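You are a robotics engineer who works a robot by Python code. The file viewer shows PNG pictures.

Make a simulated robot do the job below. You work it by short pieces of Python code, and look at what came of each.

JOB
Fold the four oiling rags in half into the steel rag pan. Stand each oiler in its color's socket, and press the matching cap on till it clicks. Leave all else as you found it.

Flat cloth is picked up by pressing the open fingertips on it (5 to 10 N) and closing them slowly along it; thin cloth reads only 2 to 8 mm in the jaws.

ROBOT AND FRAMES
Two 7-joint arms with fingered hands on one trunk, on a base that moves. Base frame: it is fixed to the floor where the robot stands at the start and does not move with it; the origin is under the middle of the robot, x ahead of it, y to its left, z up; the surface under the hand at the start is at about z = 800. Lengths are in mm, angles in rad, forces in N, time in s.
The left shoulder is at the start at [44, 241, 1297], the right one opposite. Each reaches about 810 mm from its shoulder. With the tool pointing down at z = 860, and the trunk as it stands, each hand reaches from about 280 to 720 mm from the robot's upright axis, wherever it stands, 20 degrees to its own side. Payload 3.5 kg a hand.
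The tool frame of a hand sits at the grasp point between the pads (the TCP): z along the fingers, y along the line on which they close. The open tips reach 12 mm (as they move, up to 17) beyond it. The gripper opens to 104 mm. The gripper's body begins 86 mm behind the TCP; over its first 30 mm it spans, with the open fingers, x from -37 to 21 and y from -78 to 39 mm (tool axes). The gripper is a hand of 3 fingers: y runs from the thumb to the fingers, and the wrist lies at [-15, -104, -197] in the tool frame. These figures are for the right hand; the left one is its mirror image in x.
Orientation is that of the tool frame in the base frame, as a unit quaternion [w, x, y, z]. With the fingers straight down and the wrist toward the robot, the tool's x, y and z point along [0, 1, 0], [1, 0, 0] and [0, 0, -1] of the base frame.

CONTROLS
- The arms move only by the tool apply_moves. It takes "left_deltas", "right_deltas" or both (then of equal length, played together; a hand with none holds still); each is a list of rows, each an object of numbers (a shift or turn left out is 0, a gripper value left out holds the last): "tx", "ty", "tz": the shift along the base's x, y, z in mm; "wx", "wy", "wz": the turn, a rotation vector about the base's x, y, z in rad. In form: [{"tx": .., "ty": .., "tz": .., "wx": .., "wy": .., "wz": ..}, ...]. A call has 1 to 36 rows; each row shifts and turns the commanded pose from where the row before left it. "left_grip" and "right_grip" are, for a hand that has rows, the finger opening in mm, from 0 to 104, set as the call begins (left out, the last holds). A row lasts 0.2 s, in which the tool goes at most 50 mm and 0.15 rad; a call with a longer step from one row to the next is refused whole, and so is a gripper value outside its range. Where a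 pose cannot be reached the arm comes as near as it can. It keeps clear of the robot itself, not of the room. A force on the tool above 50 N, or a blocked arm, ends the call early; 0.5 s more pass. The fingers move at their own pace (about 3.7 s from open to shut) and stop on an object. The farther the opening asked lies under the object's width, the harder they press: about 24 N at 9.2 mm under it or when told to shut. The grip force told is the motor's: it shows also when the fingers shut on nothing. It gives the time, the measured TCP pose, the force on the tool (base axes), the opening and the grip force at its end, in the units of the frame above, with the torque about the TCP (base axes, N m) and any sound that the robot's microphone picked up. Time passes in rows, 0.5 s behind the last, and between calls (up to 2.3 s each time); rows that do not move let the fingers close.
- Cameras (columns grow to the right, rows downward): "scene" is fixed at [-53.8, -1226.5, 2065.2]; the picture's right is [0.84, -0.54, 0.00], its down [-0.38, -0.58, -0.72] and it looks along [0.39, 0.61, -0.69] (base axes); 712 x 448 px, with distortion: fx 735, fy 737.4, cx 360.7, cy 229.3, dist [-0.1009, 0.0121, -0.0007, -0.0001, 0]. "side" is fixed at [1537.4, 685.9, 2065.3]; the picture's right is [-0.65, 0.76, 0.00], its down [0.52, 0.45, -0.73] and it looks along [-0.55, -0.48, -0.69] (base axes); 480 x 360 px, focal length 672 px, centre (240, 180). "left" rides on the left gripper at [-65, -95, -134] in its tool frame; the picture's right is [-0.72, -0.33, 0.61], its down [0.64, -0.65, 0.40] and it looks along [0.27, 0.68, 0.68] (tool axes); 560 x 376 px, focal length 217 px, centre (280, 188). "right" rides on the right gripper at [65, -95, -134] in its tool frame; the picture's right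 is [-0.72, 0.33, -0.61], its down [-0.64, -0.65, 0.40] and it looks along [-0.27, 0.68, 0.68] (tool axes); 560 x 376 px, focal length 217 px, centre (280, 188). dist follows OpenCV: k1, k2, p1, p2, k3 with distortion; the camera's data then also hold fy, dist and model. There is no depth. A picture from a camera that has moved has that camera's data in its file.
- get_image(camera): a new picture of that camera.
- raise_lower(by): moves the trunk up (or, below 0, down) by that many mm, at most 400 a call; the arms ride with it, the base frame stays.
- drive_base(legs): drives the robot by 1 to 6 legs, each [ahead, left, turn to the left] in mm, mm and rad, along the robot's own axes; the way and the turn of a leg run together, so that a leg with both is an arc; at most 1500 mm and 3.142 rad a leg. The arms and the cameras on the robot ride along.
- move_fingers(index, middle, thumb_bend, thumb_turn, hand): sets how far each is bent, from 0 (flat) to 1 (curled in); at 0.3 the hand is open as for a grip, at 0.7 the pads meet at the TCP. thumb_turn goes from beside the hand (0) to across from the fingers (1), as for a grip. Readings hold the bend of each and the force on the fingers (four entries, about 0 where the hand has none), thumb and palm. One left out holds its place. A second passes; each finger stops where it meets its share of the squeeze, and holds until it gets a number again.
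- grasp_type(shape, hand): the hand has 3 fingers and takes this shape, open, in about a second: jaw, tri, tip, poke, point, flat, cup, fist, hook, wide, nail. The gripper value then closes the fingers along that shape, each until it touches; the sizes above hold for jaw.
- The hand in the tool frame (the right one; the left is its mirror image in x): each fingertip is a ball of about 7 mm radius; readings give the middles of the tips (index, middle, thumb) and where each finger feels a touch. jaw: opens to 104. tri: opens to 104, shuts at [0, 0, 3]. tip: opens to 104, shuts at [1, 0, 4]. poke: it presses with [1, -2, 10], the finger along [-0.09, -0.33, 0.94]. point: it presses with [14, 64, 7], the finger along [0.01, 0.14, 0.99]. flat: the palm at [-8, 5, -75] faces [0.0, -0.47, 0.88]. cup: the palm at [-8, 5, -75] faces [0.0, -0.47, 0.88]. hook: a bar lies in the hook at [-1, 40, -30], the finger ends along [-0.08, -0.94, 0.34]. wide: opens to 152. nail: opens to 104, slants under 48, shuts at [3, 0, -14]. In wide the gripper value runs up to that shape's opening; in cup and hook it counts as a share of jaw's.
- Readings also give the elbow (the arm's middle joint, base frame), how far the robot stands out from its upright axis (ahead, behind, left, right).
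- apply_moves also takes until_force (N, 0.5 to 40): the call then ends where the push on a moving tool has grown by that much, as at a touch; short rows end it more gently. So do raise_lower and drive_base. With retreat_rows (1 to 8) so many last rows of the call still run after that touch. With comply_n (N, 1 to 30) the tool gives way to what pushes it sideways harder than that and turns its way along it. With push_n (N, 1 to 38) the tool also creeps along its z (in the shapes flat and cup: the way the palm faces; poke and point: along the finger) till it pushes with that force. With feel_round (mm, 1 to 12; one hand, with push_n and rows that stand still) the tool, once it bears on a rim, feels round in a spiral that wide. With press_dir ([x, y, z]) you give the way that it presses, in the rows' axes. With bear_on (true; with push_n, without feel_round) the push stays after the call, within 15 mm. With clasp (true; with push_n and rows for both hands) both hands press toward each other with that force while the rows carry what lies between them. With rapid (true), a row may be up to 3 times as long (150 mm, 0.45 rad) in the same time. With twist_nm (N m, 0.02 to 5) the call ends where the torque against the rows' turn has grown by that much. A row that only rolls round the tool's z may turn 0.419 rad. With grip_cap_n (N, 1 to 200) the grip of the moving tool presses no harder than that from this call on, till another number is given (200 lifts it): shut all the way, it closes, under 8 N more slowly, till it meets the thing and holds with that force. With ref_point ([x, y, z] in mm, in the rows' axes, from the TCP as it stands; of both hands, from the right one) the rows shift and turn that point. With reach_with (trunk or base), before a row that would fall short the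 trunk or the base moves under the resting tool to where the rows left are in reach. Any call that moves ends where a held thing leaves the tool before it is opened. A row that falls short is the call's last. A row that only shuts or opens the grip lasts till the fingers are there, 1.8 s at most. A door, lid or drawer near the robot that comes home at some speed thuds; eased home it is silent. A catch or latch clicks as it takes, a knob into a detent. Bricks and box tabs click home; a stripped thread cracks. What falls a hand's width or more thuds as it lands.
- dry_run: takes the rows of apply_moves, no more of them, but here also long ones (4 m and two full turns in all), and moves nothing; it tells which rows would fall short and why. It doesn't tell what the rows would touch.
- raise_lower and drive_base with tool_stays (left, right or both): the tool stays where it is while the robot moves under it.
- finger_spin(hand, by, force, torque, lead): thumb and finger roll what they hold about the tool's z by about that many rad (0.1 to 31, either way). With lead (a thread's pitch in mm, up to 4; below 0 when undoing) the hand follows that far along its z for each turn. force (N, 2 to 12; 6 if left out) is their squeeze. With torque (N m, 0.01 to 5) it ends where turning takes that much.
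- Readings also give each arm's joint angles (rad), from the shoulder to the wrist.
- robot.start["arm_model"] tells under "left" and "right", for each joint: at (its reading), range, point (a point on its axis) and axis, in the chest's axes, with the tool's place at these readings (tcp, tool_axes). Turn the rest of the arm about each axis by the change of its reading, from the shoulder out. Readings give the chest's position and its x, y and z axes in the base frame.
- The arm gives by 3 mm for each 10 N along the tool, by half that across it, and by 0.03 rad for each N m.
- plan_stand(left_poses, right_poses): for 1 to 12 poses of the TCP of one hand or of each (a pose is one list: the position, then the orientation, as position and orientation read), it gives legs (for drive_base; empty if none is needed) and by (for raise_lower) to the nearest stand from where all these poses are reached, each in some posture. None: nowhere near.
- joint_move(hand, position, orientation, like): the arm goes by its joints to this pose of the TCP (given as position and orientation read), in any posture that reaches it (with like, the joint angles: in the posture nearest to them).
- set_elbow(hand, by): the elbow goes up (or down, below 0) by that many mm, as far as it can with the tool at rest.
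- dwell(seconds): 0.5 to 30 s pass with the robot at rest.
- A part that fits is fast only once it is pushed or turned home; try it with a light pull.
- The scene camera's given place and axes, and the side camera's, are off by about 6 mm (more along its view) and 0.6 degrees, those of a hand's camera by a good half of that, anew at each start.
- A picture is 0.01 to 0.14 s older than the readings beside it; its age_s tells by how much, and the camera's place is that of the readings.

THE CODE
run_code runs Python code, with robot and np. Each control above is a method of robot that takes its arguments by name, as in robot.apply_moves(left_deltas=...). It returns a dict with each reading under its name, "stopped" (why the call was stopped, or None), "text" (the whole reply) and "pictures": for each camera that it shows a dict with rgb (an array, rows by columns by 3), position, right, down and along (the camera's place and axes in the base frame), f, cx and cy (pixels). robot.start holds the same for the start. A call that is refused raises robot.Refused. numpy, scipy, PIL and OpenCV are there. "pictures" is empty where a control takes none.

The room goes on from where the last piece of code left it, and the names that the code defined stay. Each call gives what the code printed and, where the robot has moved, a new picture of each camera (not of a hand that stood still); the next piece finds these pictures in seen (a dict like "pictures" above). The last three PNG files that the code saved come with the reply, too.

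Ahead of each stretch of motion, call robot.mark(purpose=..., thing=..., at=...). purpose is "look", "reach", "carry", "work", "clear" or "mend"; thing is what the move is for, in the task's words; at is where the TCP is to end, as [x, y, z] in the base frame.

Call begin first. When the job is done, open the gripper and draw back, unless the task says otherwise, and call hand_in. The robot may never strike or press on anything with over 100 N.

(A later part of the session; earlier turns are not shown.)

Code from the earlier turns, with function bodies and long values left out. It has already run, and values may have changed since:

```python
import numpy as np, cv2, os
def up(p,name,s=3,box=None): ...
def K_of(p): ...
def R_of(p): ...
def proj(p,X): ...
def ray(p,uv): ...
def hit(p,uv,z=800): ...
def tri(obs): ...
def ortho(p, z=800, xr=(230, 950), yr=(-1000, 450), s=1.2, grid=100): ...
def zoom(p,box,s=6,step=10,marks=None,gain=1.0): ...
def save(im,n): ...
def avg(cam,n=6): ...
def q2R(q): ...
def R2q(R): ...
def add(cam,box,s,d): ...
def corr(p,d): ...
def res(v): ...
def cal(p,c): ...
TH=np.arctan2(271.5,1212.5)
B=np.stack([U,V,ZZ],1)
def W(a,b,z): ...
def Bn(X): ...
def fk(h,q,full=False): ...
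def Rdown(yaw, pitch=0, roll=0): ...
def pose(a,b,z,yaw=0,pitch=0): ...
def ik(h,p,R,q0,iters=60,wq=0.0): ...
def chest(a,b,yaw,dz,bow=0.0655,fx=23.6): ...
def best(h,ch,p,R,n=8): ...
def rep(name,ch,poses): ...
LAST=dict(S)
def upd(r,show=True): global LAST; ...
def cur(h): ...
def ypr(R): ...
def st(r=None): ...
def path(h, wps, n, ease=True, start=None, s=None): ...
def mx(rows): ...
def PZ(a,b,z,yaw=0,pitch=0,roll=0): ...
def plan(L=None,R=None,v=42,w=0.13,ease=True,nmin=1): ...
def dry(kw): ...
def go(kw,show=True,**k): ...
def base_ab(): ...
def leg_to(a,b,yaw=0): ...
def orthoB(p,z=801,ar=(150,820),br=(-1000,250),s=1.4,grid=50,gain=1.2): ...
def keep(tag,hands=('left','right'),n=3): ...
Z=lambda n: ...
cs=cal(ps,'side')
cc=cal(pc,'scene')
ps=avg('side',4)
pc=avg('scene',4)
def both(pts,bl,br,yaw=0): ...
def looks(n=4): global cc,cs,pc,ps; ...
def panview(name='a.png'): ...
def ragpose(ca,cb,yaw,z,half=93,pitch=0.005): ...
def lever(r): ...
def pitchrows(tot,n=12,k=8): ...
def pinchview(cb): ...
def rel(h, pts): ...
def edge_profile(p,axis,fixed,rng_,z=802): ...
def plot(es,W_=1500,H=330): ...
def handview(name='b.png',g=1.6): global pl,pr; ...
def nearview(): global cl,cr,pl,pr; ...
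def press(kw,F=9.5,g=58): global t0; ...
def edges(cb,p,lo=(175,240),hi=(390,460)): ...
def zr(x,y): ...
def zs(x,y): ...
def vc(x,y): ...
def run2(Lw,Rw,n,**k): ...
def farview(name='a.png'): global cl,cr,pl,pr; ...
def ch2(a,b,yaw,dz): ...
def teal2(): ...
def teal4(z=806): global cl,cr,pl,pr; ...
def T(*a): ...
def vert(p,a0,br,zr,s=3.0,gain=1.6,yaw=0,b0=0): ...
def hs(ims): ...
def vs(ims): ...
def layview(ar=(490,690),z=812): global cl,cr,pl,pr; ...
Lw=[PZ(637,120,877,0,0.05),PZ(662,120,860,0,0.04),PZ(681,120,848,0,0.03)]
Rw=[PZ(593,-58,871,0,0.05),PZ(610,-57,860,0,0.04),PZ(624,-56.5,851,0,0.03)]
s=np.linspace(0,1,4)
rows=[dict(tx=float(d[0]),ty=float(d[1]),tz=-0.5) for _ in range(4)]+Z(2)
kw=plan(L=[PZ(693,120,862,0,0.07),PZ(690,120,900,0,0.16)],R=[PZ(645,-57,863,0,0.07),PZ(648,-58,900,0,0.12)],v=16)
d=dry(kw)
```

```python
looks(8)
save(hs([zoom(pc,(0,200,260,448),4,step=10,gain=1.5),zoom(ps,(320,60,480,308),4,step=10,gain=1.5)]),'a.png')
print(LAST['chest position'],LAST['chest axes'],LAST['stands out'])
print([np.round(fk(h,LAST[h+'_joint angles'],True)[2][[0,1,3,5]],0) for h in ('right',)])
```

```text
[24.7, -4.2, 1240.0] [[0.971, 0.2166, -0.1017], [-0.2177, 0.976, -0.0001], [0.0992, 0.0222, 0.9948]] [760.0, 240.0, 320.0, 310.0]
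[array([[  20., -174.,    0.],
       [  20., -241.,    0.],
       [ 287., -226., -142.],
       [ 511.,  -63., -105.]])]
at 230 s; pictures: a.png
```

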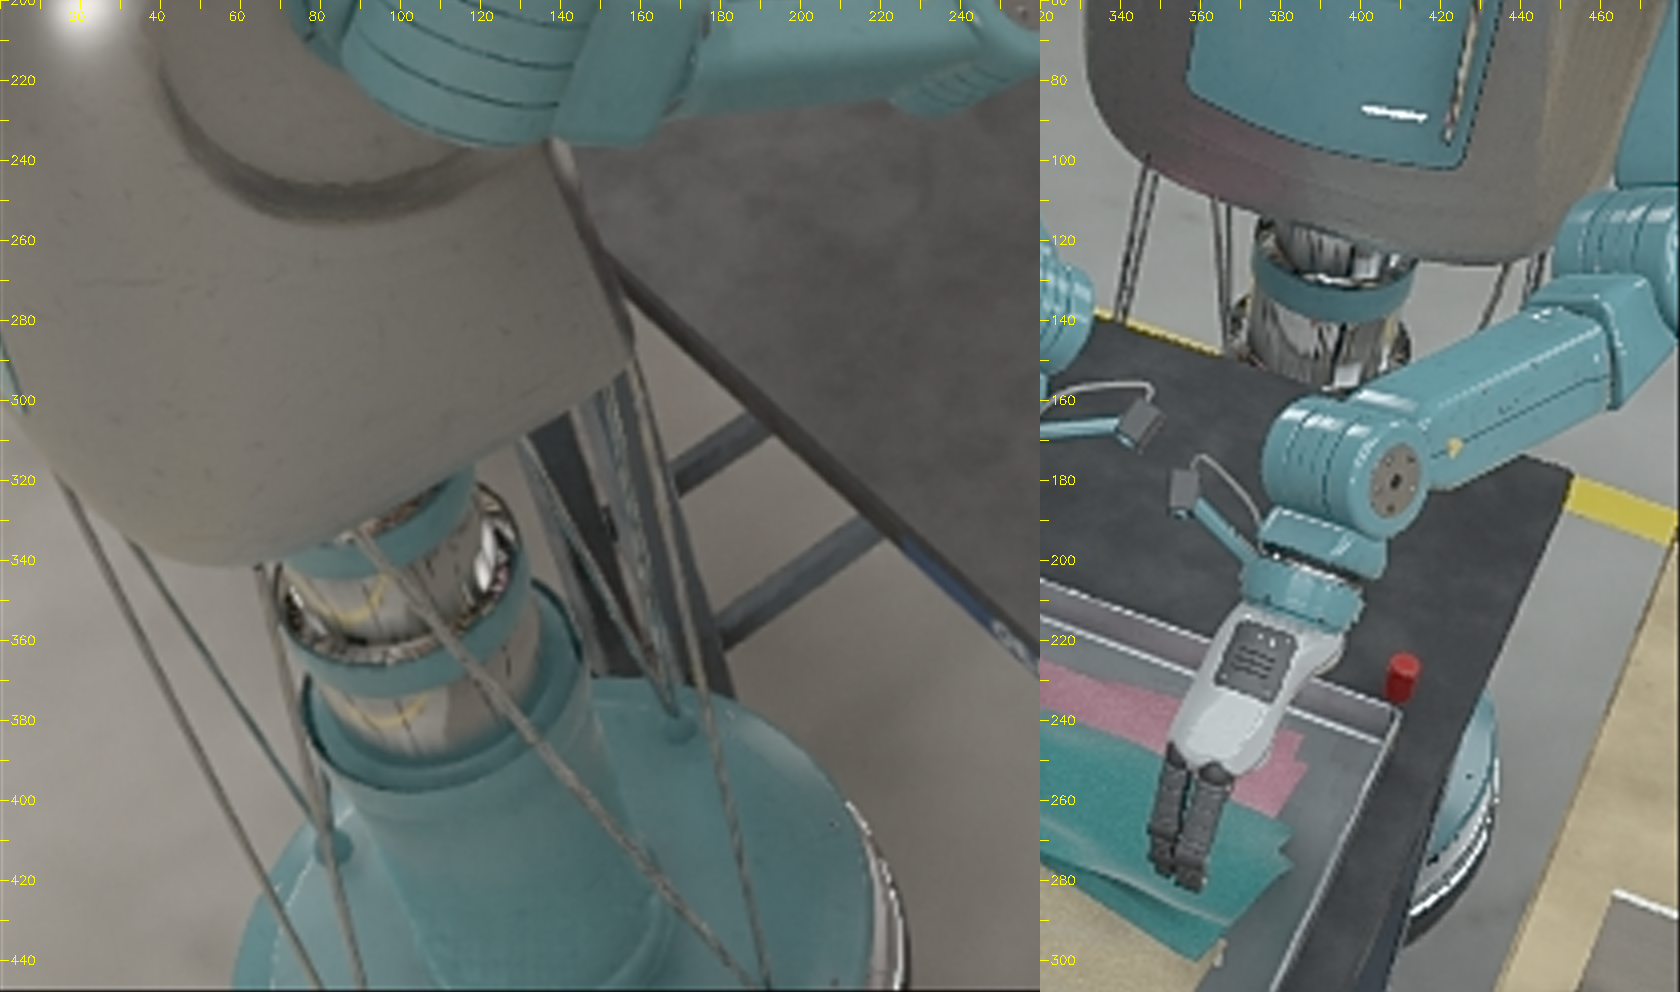

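```python
print('corner',T((cc,(158,288)),(cs,(347,100))))
print('base anchor',Bn(hit(cc,(169,381),250)),Bn(hit(cc,(169,381),200)))
OIL=dict(yellow=(658.6,-196.4),green=(748.3,-356.3),red=(682.4,-443.6),blue=(659.2,-606.8),orange=(748.6,-619.9))
SOC=dict(red=(566.6,-258.2),blue=(566.3,-330.0),yellow=(567.0,-401.8),green=(566.7,-473.5),orange=(566.8,-545.5))
CAP=dict(blue=(661,-279.1),orange=(726.1,-280.8),yellow=(736.5,-539.3),green=(253.7,-401.5),red=(435.8,176.2))
def bq(h,ch,a,b,z,yaws,pit=0.02):
    out=[]
    for y in yaws:
        r=best(h,ch,W(a,b,z),Rdown(TH+y,pit),n=5)
        if r is not None: out.append((r[0],y,r[1][3],r[2][2]))
    if not out: return '--'
    m=max(out); return '%.2f y%.1f q4=%.2f'%m[:3]
for (ba,bb,by,dz) in [(-25,-270,0.4,-60),(-25,-270,0.4,-110),(-25,-240,0.3,-130)]:
    ch=ch2(ba,bb,by,dz); print('stand',ba,bb,by,dz)
    for k,(a,b) in OIL.items(): print('  oil',k,bq('right',ch,a,b,865,[0,0.3]),'| hi',bq('right',ch,a,b,915,[0,0.3]))
    for k,(a,b) in SOC.items(): print('  soc',k,bq('right',ch,a,b,870,[0,0.3]),'| hi',bq('right',ch,a,b,975,[0,0.3]))
    for k,(a,b) in CAP.items(): print('  cap',k,bq('left' if k=='red' else 'right',ch,a,b,820,[0,0.4,0.8,1.2,1.57]))
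    print('  left red soc',bq('left',ch,*SOC['red'],920,[0,-0.3,-0.6]),bq('left',ch,*SOC['red'],960,[0,-0.3,-0.6]))
```

```text
corner (array([ 105.6, -140. ,  887.2]), array([8., 8.]))
base anchor [156.54793609  88.20784684 250.        ] [169.86743462 123.52113986 200.        ]
stand -25 -270 0.4 -60
  oil yellow 0.60 y0.3 q4=1.11 | hi 0.63 y0.3 q4=1.22
  oil green 0.75 y0.0 q4=0.81 | hi 0.85 y0.3 q4=0.91
  oil red 1.00 y0.3 q4=1.32 | hi 0.87 y0.3 q4=1.41
  oil blue 0.99 y0.0 q4=1.35 | hi 0.94 y0.0 q4=1.45
  oil orange 0.55 y0.0 q4=0.58 | hi 0.74 y0.0 q4=0.78
  soc red 0.66 y0.3 q4=1.74 | hi 0.38 y0.3 q4=1.88
  soc blue 0.67 y0.3 q4=1.85 | hi 0.43 y0.3 q4=1.99
  soc yellow 0.62 y0.3 q4=1.89 | hi 0.47 y0.3 q4=2.04
  soc green 0.63 y0.3 q4=1.88 | hi 0.48 y0.3 q4=2.03
  soc orange 0.71 y0.3 q4=1.80 | hi 0.56 y0.3 q4=1.95
  cap blue 0.87 y0.8 q4=1.03
  cap orange 0.58 y0.0 q4=0.62
  cap yellow 0.74 y0.0 q4=0.77
  cap green 0.13 y1.6 q4=2.39
  cap red 0.69 y0.0 q4=1.28
  left red soc -- --
stand -25 -270 0.4 -110
  oil yellow 0.65 y0.3 q4=1.30 | hi 0.56 y0.3 q4=1.37
  oil green 0.88 y0.3 q4=1.02 | hi 0.76 y0.3 q4=1.10
  oil red 0.86 y0.3 q4=1.48 | hi 0.66 y0.3 q4=1.54
  oil blue 0.91 y0.0 q4=1.50 | hi 0.90 y0.0 q4=1.56
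  oil orange 0.85 y0.0 q4=0.88 | hi 0.84 y0.0 q4=0.97
  soc red 0.49 y0.3 q4=1.88 | hi 0.19 y0.3 q4=1.96
  soc blue 0.53 y0.3 q4=1.99 | hi 0.30 y0.3 q4=2.07
  soc yellow 0.49 y0.3 q4=2.03 | hi 0.40 y0.3 q4=2.12
  soc green 0.50 y0.3 q4=2.01 | hi 0.41 y0.3 q4=2.10
  soc orange 0.58 y0.3 q4=1.93 | hi 0.47 y0.3 q4=2.02
  cap blue 0.95 y0.8 q4=1.26
  cap orange 0.75 y0.4 q4=0.95
  cap yellow 0.98 y0.0 q4=1.05
  cap green --
  cap red 0.70 y0.0 q4=1.47
  left red soc -- --
stand -25 -240 0.3 -130
  oil yellow 0.61 y0.3 q4=1.31 | hi 0.54 y0.3 q4=1.36
  oil green 0.82 y0.3 q4=0.96 | hi 0.75 y0.3 q4=1.03
  oil red 0.75 y0.3 q4=1.43 | hi 0.63 y0.3 q4=1.48
  oil blue 1.02 y0.3 q4=1.30 | hi 0.90 y0.3 q4=1.35
  oil orange 0.69 y0.0 q4=0.73 | hi 0.78 y0.0 q4=0.82
  soc red 0.46 y0.3 q4=1.88 | hi 0.17 y0.3 q4=1.94
  soc blue 0.54 y0.3 q4=1.98 | hi 0.27 y0.3 q4=2.04
  soc yellow 0.51 y0.3 q4=2.00 | hi 0.40 y0.0 q4=2.10
  soc green 0.54 y0.3 q4=1.97 | hi 0.48 y0.3 q4=2.03
  soc orange 0.63 y0.3 q4=1.88 | hi 0.47 y0.3 q4=1.94
  cap blue 0.88 y0.8 q4=1.24
  cap orange 0.70 y0.4 q4=0.93
  cap yellow 0.94 y0.0 q4=0.97
  cap green --
  cap red 0.63 y0.0 q4=1.73
  left red soc -- --
at 230 s; pictures: none, as the robot has not moved
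```

```python
def face(p,a,b,wr=(-45,45),zr=(790,935),s=6,gain=1.3,lines=()):
    # vertical plane through (a,b), square to the camera's bearing
    c=Bn(p['position']); d=np.array([a,b])-c[:2]; d/=np.linalg.norm(d); u=np.array([d[1],-d[0]])
    H=int((zr[1]-zr[0])*s);Wd=int((wr[1]-wr[0])*s)
    zs=zr[1]-(np.arange(H)+.5)/s; ws=wr[0]+(np.arange(Wd)+.5)/s
    Zz,Ww=np.meshgrid(zs,ws,indexing='ij')
    P=np.stack([a+u[0]*Ww.ravel(),b+u[1]*Ww.ravel(),Zz.ravel()],1)@B.T
    uv=proj(p,P)-0.5
    src=(255*(np.asarray(p['rgb'],np.float32)/255)**(1/gain)).clip(0,255).astype(np.uint8)
    im=np.ascontiguousarray(cv2.remap(src,uv[:,0].reshape(H,Wd).astype(np.float32),uv[:,1].reshape(H,Wd).astype(np.float32),cv2.INTER_CUBIC))
    for z in range(int(np.ceil(zr[0]/10))*10,int(zr[1]),10):
        r=int((zr[1]-z)*s); cv2.line(im,(0,r),(12,r),(0,255,255),1); cv2.putText(im,str(z),(14,r+4),0,0.4,(255,255,0),1)
    for w in range(int(np.ceil(wr[0]/10))*10,int(wr[1]),10):
        c_=int((w-wr[0])*s); cv2.line(im,(c_,0),(c_,12),(0,255,255),1)
    ov=im.copy()
    for w in (0,)+tuple(lines):
        c_=int((w-wr[0])*s); cv2.line(ov,(c_,0),(c_,H),(0,255,255),1)
    im=cv2.addWeighted(im,0.5,ov,0.5,0)
    cv2.putText(im,'u=(%.2f,%.2f)'%tuple(u),(60,28),0,0.45,(255,255,0),1)
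    return im
pr=avg('right',8);cr=cal(pr,'right')
save(hs([face(p,*OIL['yellow'],lines=(-20.5,20.5)) for p in (cr,cs,cc)]),'a.png')
save(zoom(pr,(280,265,430,376),10,gain=1.2),'b.png')
```

```text
at 230 s; pictures: a.png, b.png
```

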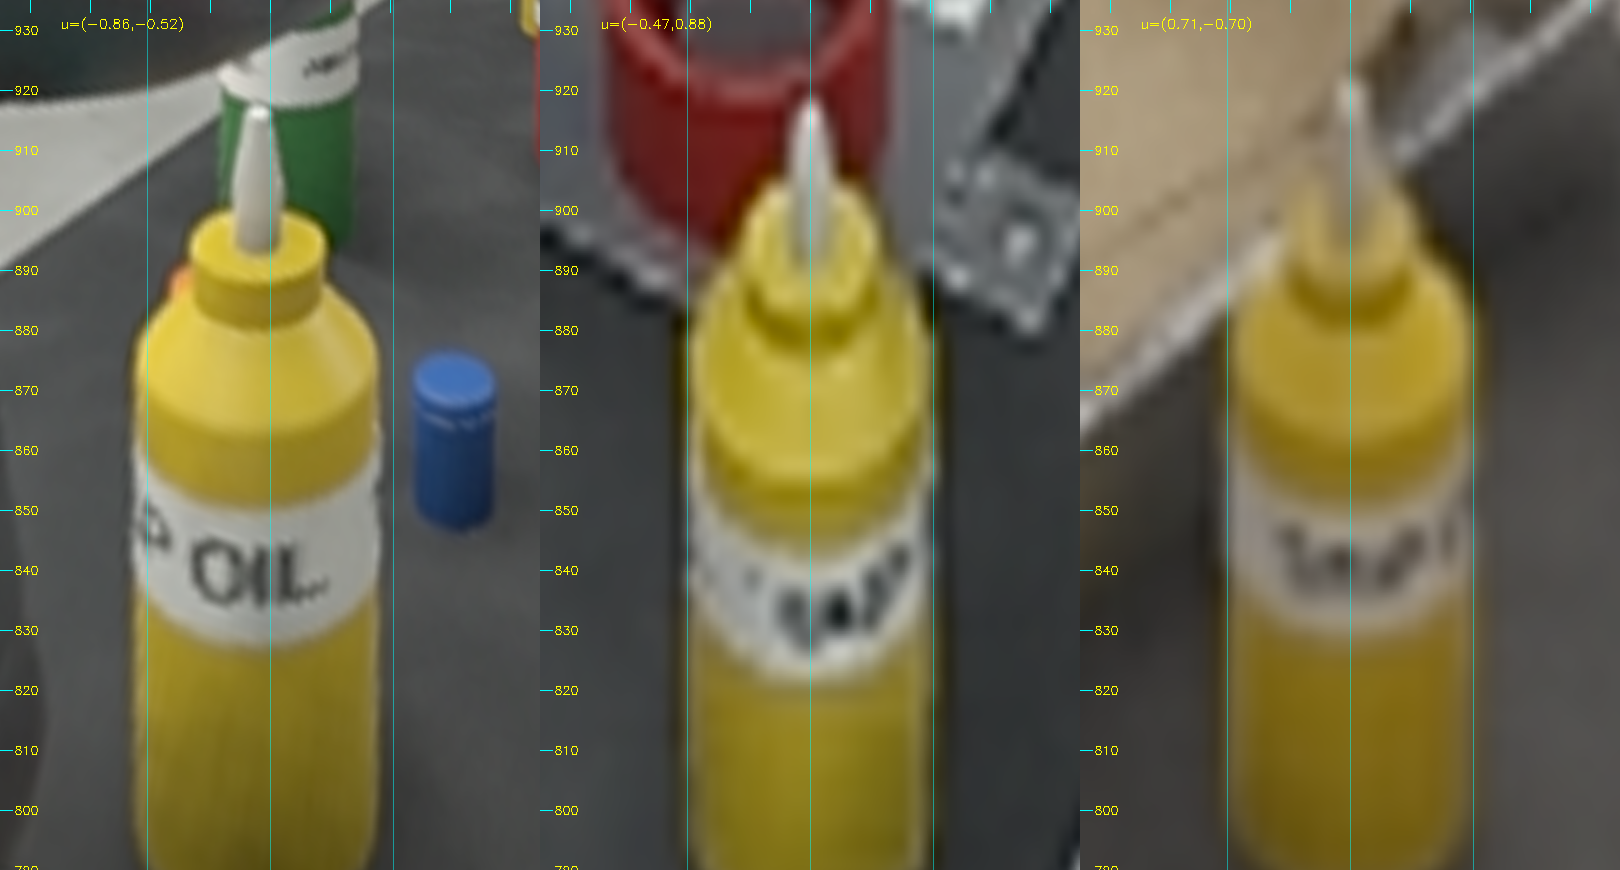

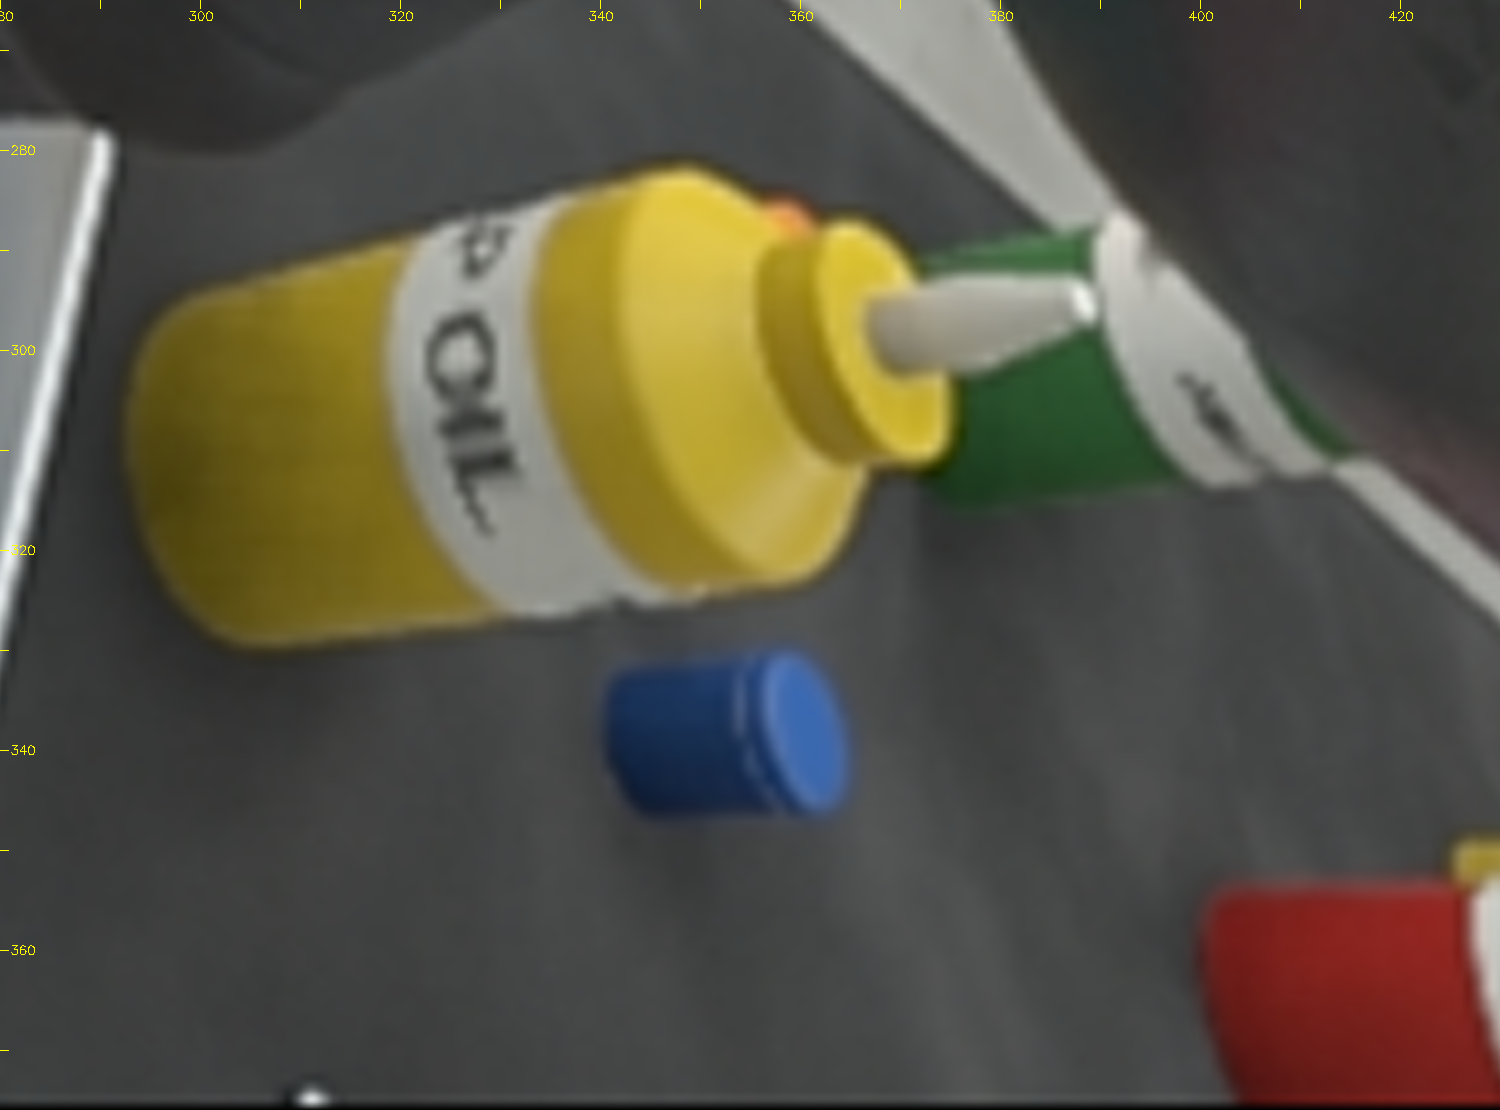

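```python
robot.mark(purpose='reach',thing='yellow oiler',at=list(W(*OIL['yellow'],869)))
lg=leg_to(-22,-275,0.4); print(lg)
r=upd(robot.drive_base(legs=[lg]))
looks(6); pr=avg('right',6);cr=cal(pr,'right')
save(hs([face(p,*OIL['yellow'],lines=(-20.2,20.2)) for p in (cr,cs,cc)]),'a.png')
save(hs([orthoB(cs,z=818,ar=(460,810),br=(-160,210),s=2.4,grid=25),orthoB(cc,z=818,ar=(460,810),br=(-160,210),s=2.4,grid=25)]),'b.png')
```

```text
[-60.368189653324016, -260.2344574808051, 0.39928388925634095]
t=231.6 stopped=None base [ -20.1 -276.9] 0.401 chest z 1240.1
  left [575.6 120.3 900.5] ypr [ 0.407  0.153 -0.001] F [ 0.9 -0.6 -0.2] open 29.0 gf 0.0 ff [0.1, 0.0, 0.1, 0.0, 0.0, 0.0] elb [ 167.   77. 1074.]
  right [607.  -59.5 900.4] ypr [ 0.404  0.117 -0.001] F [0.1 0.4 0.2] open 35.2 gf 0.0 ff [0.1, 0.1, 0.1, 0.1, 0.1, 0.1] elb [ 353. -361. 1070.]
at 232 s; pictures: scene, right, left, side, a.png, b.png
```

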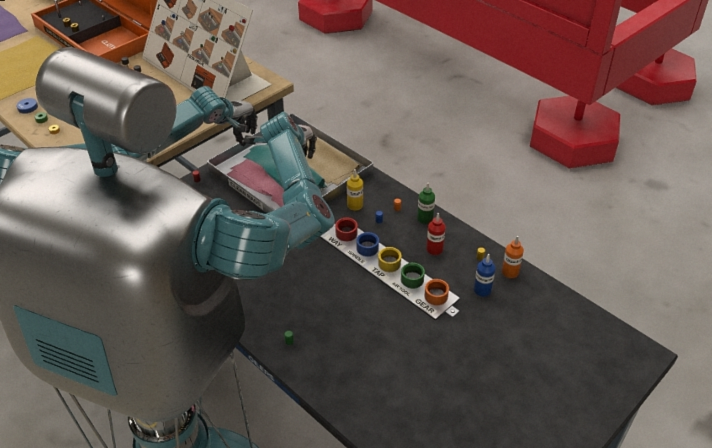

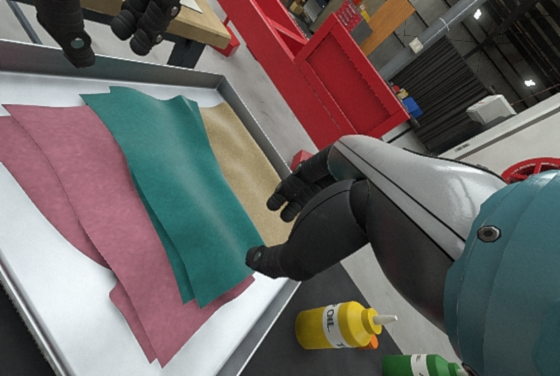

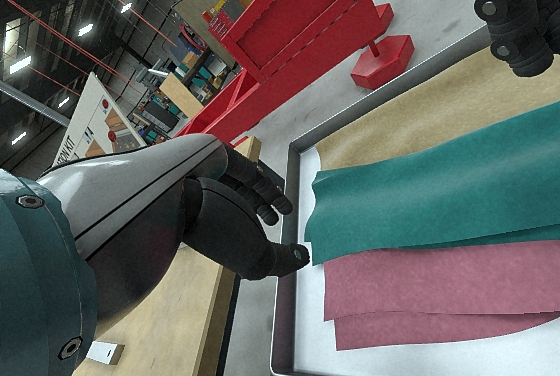

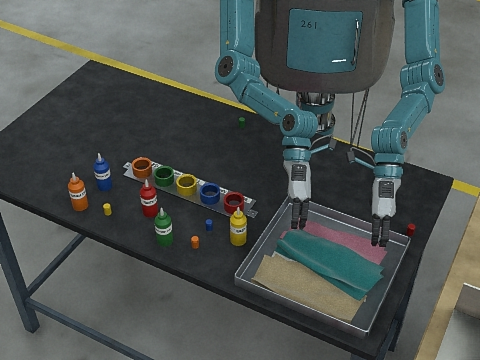

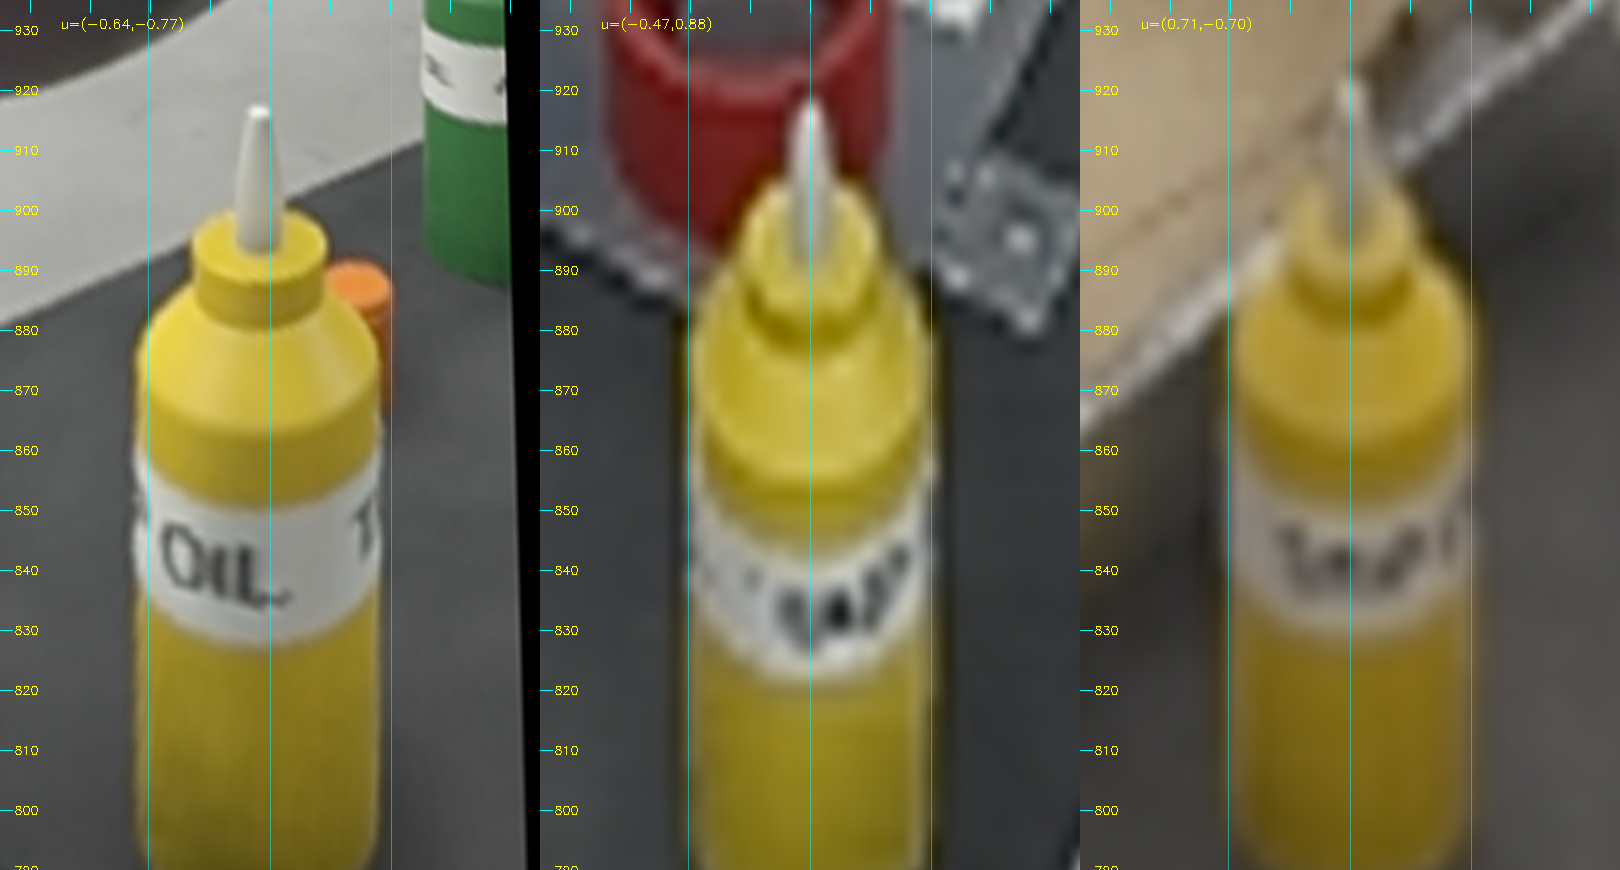

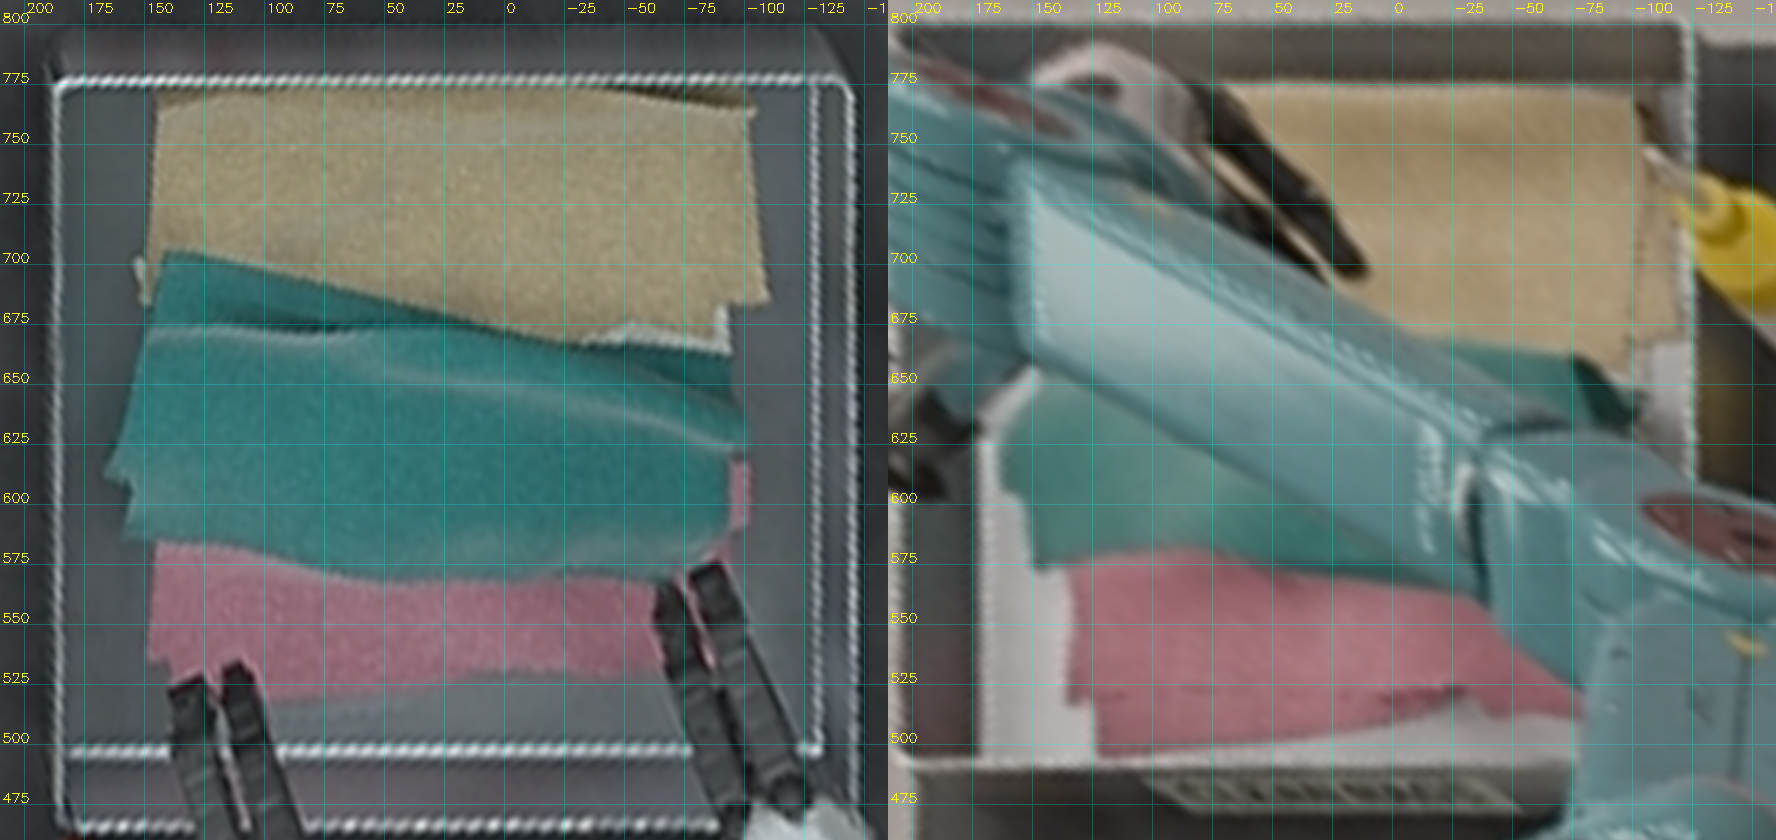

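```python
PIT=0.02
def tcp_for(a,b,z,yaw,off=(-1.5,0.0)):
    # TCP such that the axis (a,b) lies at tool (x,y)=off
    x=np.array([-np.sin(yaw),np.cos(yaw)]); y=np.array([np.cos(yaw),np.sin(yaw)])
    p=np.array([a,b])-off[0]*x-off[1]*y
    return PZ(p[0],p[1],z,yaw,PIT)
oa,ob=OIL['yellow'][0]+1.0,OIL['yellow'][1]+0.8
kw=plan(R=[PZ(640,-135,918,0.3,0.06),tcp_for(oa,ob,906,0.25),tcp_for(oa,ob,869.5,0.25)],v=22,nmin=10)
d=dry(kw)
if 'every row' in d['text']: r=go(kw,right_grip=60)
print(r['right_fingertips'])
looks(4); pr=avg('right',6);cr=cal(pr,'right')
save(hs([face(p,*OIL['yellow'],wr=(-55,55),s=5,lines=(-20.2,20.2)) for p in (cr,cs,cc)]),'a.png')
```

```text
DRY n=13: every row is in reach
right fingertips at the last pose, as now bent (base frame): [[705.0, -27.0, 866.0], [712.0, -42.0, 866.0], [662.0, -55.0, 866.0]]
t=234.7 stopped=None base [ -20.1 -276.9] 0.401 chest z 1239.9
  left [575.3 121.8 900. ] ypr [ 0.407  0.151 -0.001] F [ 0.4 -0.4 -0.1] open 29.0 gf 0.0 ff [0.0, 0.1, 0.0, 0.0, 0.0, 0.0] elb [ 167.   77. 1074.]
  right [ 658.6 -192.1  869.1] ypr [0.249 0.021 0.001] F [0.2 0.5 0.5] open 58.1 gf 0.1 ff [0.1, 0.0, 0.0, 0.0, 0.1, 0.0] elb [ 367. -439. 1056.]
[[6.3, 37.5, 4.3], [-11.0, 36.5, 3.6], [0.0, -37.3, 2.7]]
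at 235 s; pictures: scene, right, side, a.png
```

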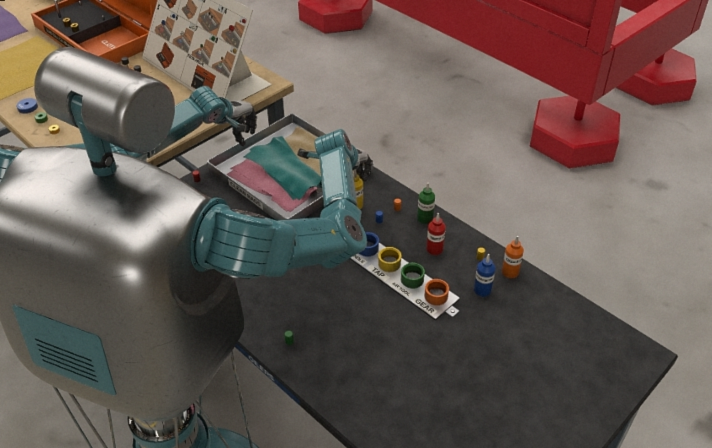

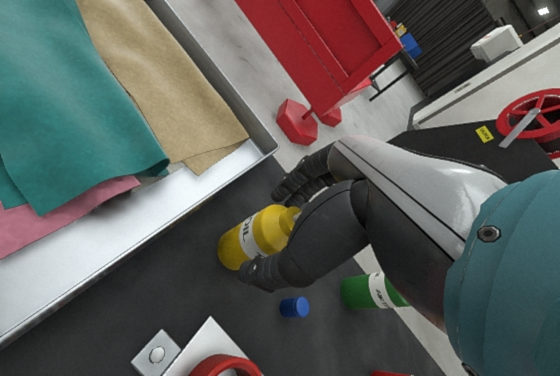

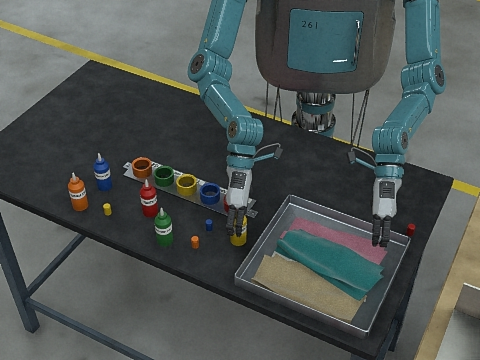

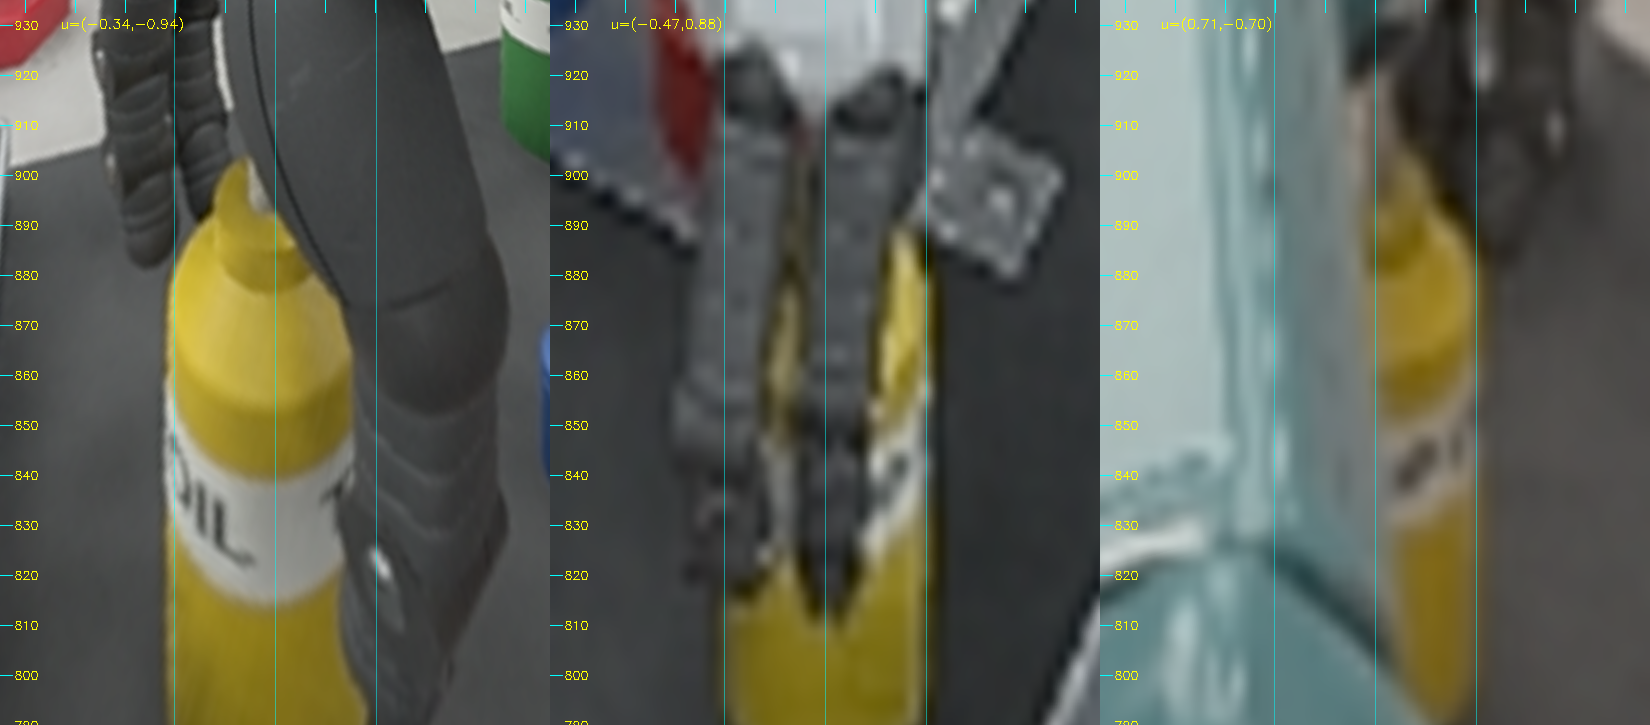

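```python
r=go(dict(right_deltas=Z(4)),right_grip=0,grip_cap_n=9)
print(r['text'][:1500])
looks(4); pr=avg('right',6);cr=cal(pr,'right')
save(hs([face(p,*OIL['yellow'],wr=(-55,55),s=5,lines=(-20.2,20.2)) for p in (cr,cs,cc)]),'a.png')
```

```text
t=236.8 stopped=None base [ -20.1 -276.9] 0.401 chest z 1239.9
  left [575.3 122.  900. ] ypr [ 0.407  0.151 -0.001] F [ 0.3 -0.6 -0.2] open 29.0 gf 0.1 ff [0.0, 0.0, 0.0, 0.0, 0.0, 0.0] elb [ 167.   77. 1074.]
  right [ 658.6 -192.3  869.1] ypr [0.249 0.02  0.003] F [0.3 0.5 0.5] open 33.4 gf 9.4 ff [4.7, 2.5, 0.1, 0.0, 7.2, 0.1] elb [ 367. -439. 1056.]
  ! right_touch: [[4.0, 17.5, 3.7], [-9.5, 19.1, 3.1], [-0.8, -19.0, 2.4]]
time_s: 236.8
left_position: [534.7, 244.8, 900.0]
left_orientation: [0.035, 0.453, 0.888, 0.067]
left_contact_force: [0.4, -0.5, -0.2]
left_mean force: [0.6, -0.41, -0.11]
left_ft_torque: [0.08, 0.02, 0.04]
left_opening: 29.0
left_finger_force: 0.1
left_shape: jaw
left_bend: [0.58, 0.58, 0.59, 1.0]
left_finger forces: [0.0, 0.0, 0.0, 0.0, 0.0, 0.0]
left_fingertips: [[-6.2, 21.8, 3.6], [11.3, 21.9, 4.0], [0.6, -23.5, 3.5]]
left_joint angles: [1.026, 0.091, -0.653, 0.911, 0.18, -0.963, 0.543]
left_elbow: [146.0, 112.0, 1074.0]
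right_position: [684.7, -43.7, 869.1]
right_orientation: [0.004, 0.523, 0.852, 0.009]
right_contact_force: [0.2, 0.6, 0.5]
right_mean force: [0.21, 0.59, 0.62]
right_ft_torque: [-0.09, 0.04, -0.01]
right_opening: 33.4
right_finger_force: 9.4
right_shape: jaw
right_bend: [0.58, 0.57, 0.57, 1.0]
right_finger forces: [4.7, 2.5, 0.1, 0.0, 7.2, 0.1]
right_fingertips: [[5.0, 21.4, 4.5], [-11.2, 24.0, 4.0], [0.8, -24.8, 2.8]]
right_touch: [[4.0, 17.5, 3.7], [-9.5, 19.1, 3.1], [-0.8, -19.0, 2.4]]
right_joint angles: [0.941, 0.271, -0.728, 1.117, 0.271, -1.15, 0.705]
right_elbow: [454.0, -348.0, 1056.0]
right joints allow a turn about the tool's z of: [0.873, -1.047]
trunk travel left (down, up): [-334.0, 420.0]
robot x, y, heading: [40.9, -274.6, 0.621]
stands out: [760.0, 240.0, 320.0, 380.0]
chest position: [70.5, -251.5, 1239.9]
chest axes: [[0.806, 0.583, -0.1018], [-0.5861, 0.8103, 0.0], [0.0825, 0.0597, 0.9948]]
at 237 s; pictures: scene, right, side, a.png
```

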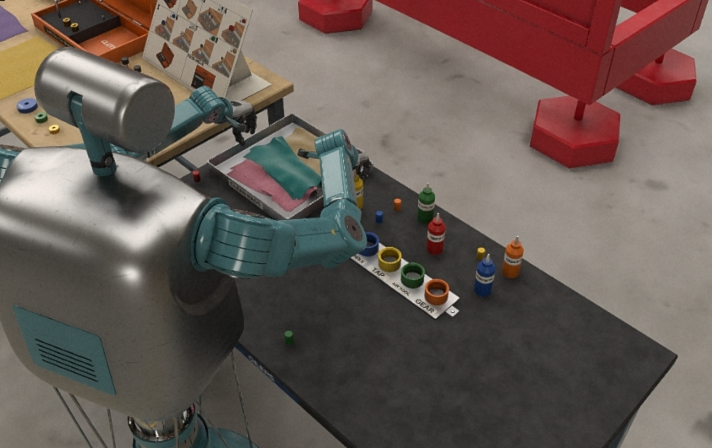

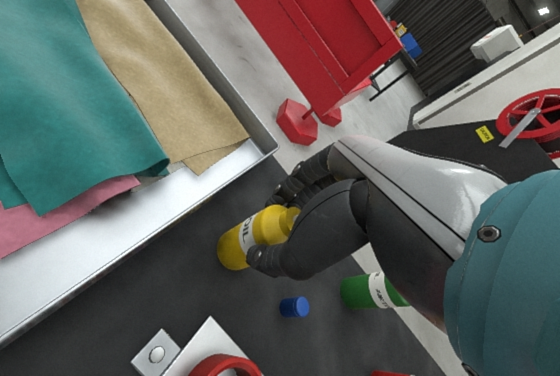

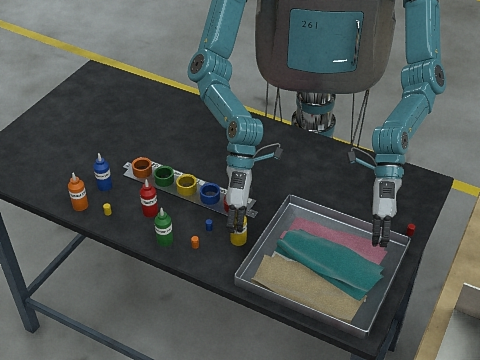

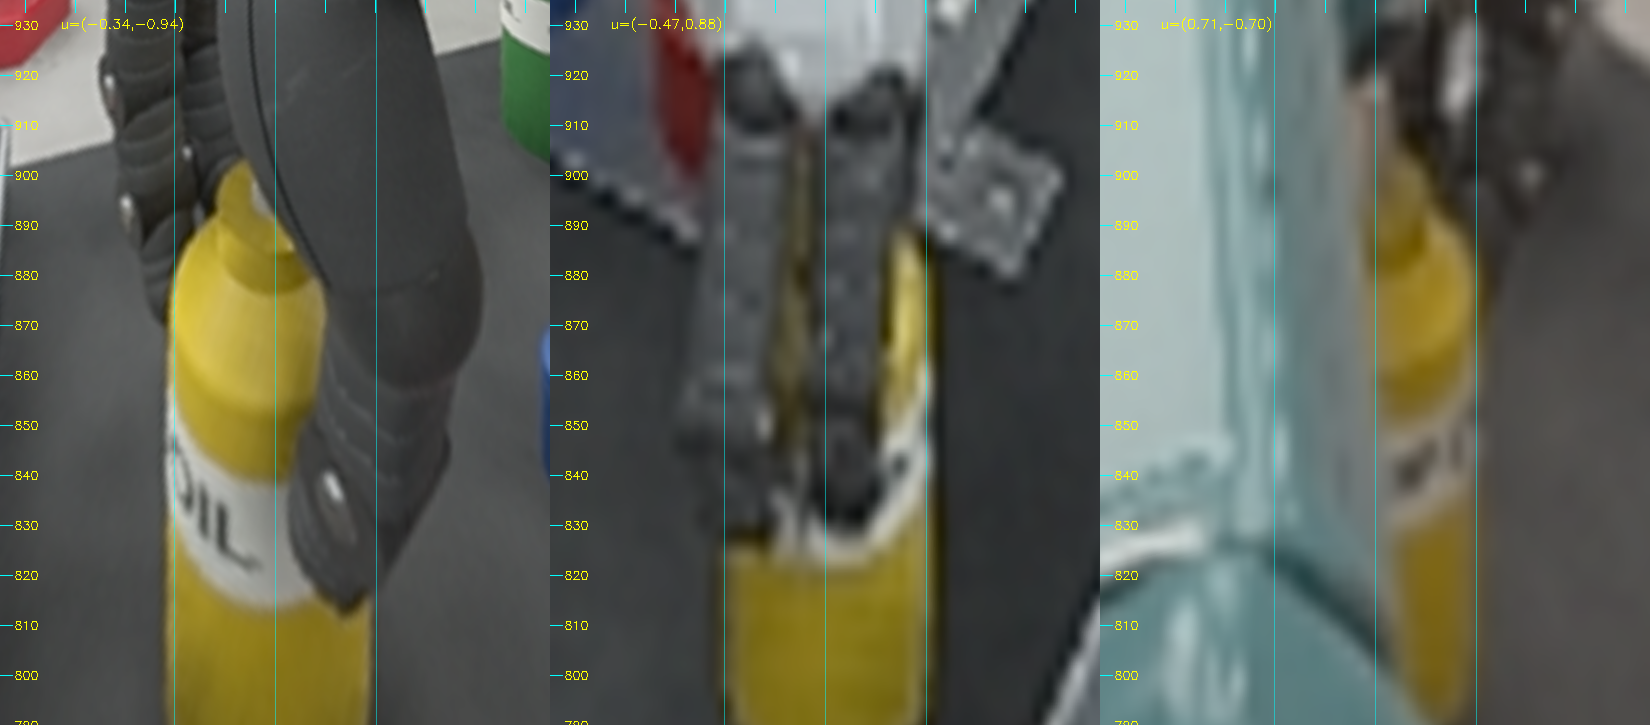

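```python
robot.mark(purpose='carry',thing='yellow oiler',at=list(W(*SOC['yellow'],874)))
OFF=(-3.8,0.0)
p0=Bn(cur('right')[0])
kw=plan(R=[PZ(p0[0],p0[1]-2,900,0.25,PIT),PZ(645,-265,922,0.25,PIT),PZ(600,-365,922,0.25,PIT),tcp_for(*SOC['yellow'],911,0.25,OFF)],v=26)
d=dry(kw)
if 'every row' in d['text']: r=go(kw)
print(r['right_fingertips'],r['right_touch'],Bn(tcp_for(*SOC['yellow'],911,0.25,OFF)[0]))
def circ(a,b,z,rad,n=72):
    t=np.linspace(0,2*np.pi,n,endpoint=False); return np.stack([a+rad*np.cos(t),b+rad*np.sin(t),np.full(n,z)],1)@B.T
def sockview(k,name='a.png'):
    global pr,cr
    looks(6); pr=avg('right',8);cr=cal(pr,'right'); a,b=SOC[k]
    row=hs([face(p,a,b,wr=(-48,48),zr=(795,900),s=6,lines=(-20.2,20.2,-28,28)) for p in (cr,cs,cc)])
    uv=proj(cr,W(a,b,835))[0]
    m=np.vstack([proj(cr,circ(a,b,835.3,21.8,36)),proj(cr,circ(a,b,835.3,28,36))])-0.5
    box=(uv[0]-48,uv[1]-55,uv[0]+62,uv[1]+42)
    row2=hs([zoom(pr,box,7.8,gain=1.4),zoom(pr,box,7.8,gain=1.4,marks=m)])
    save(vs([row,row2]),name)
sockview('yellow')
```

```text
DRY n=15: every row is in reach
right fingertips at the last pose, as now bent (base frame): [[657.0, -249.0, 908.0], [666.0, -263.0, 908.0], [618.0, -276.0, 908.0]]
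t=240.3 stopped=None base [ -20.1 -276.9] 0.401 chest z 1239.8
  left [575.3 122.1 900. ] ypr [ 0.407  0.151 -0.001] F [ 0.7 -0.3  0.1] open 29.0 gf 0.1 ff [0.0, 0.0, 0.0, 0.1, 0.1, 0.1] elb [ 167.   77. 1074.]
  right [ 566.7 -397.5  911.6] ypr [ 0.25   0.02  -0.002] F [ 0.4  0.4 -0.8] open 33.4 gf 9.1 ff [4.7, 2.5, 0.2, 0.0, 7.2, 0.0] elb [ 295. -657. 1065.]
  ! right_touch: [[3.8, 17.8, 3.8], [-10.3, 19.4, 3.0], [-1.3, -19.6, 2.6]]
[[5.0, 21.4, 4.5], [-11.2, 24.0, 4.0], [0.8, -24.8, 2.8]] [[3.8, 17.8, 3.8], [-10.3, 19.4, 3.0], [-1.3, -19.6, 2.6]] [ 566.05986495 -398.1181328   911.        ]
at 240 s; pictures: scene, right, side, a.png
```

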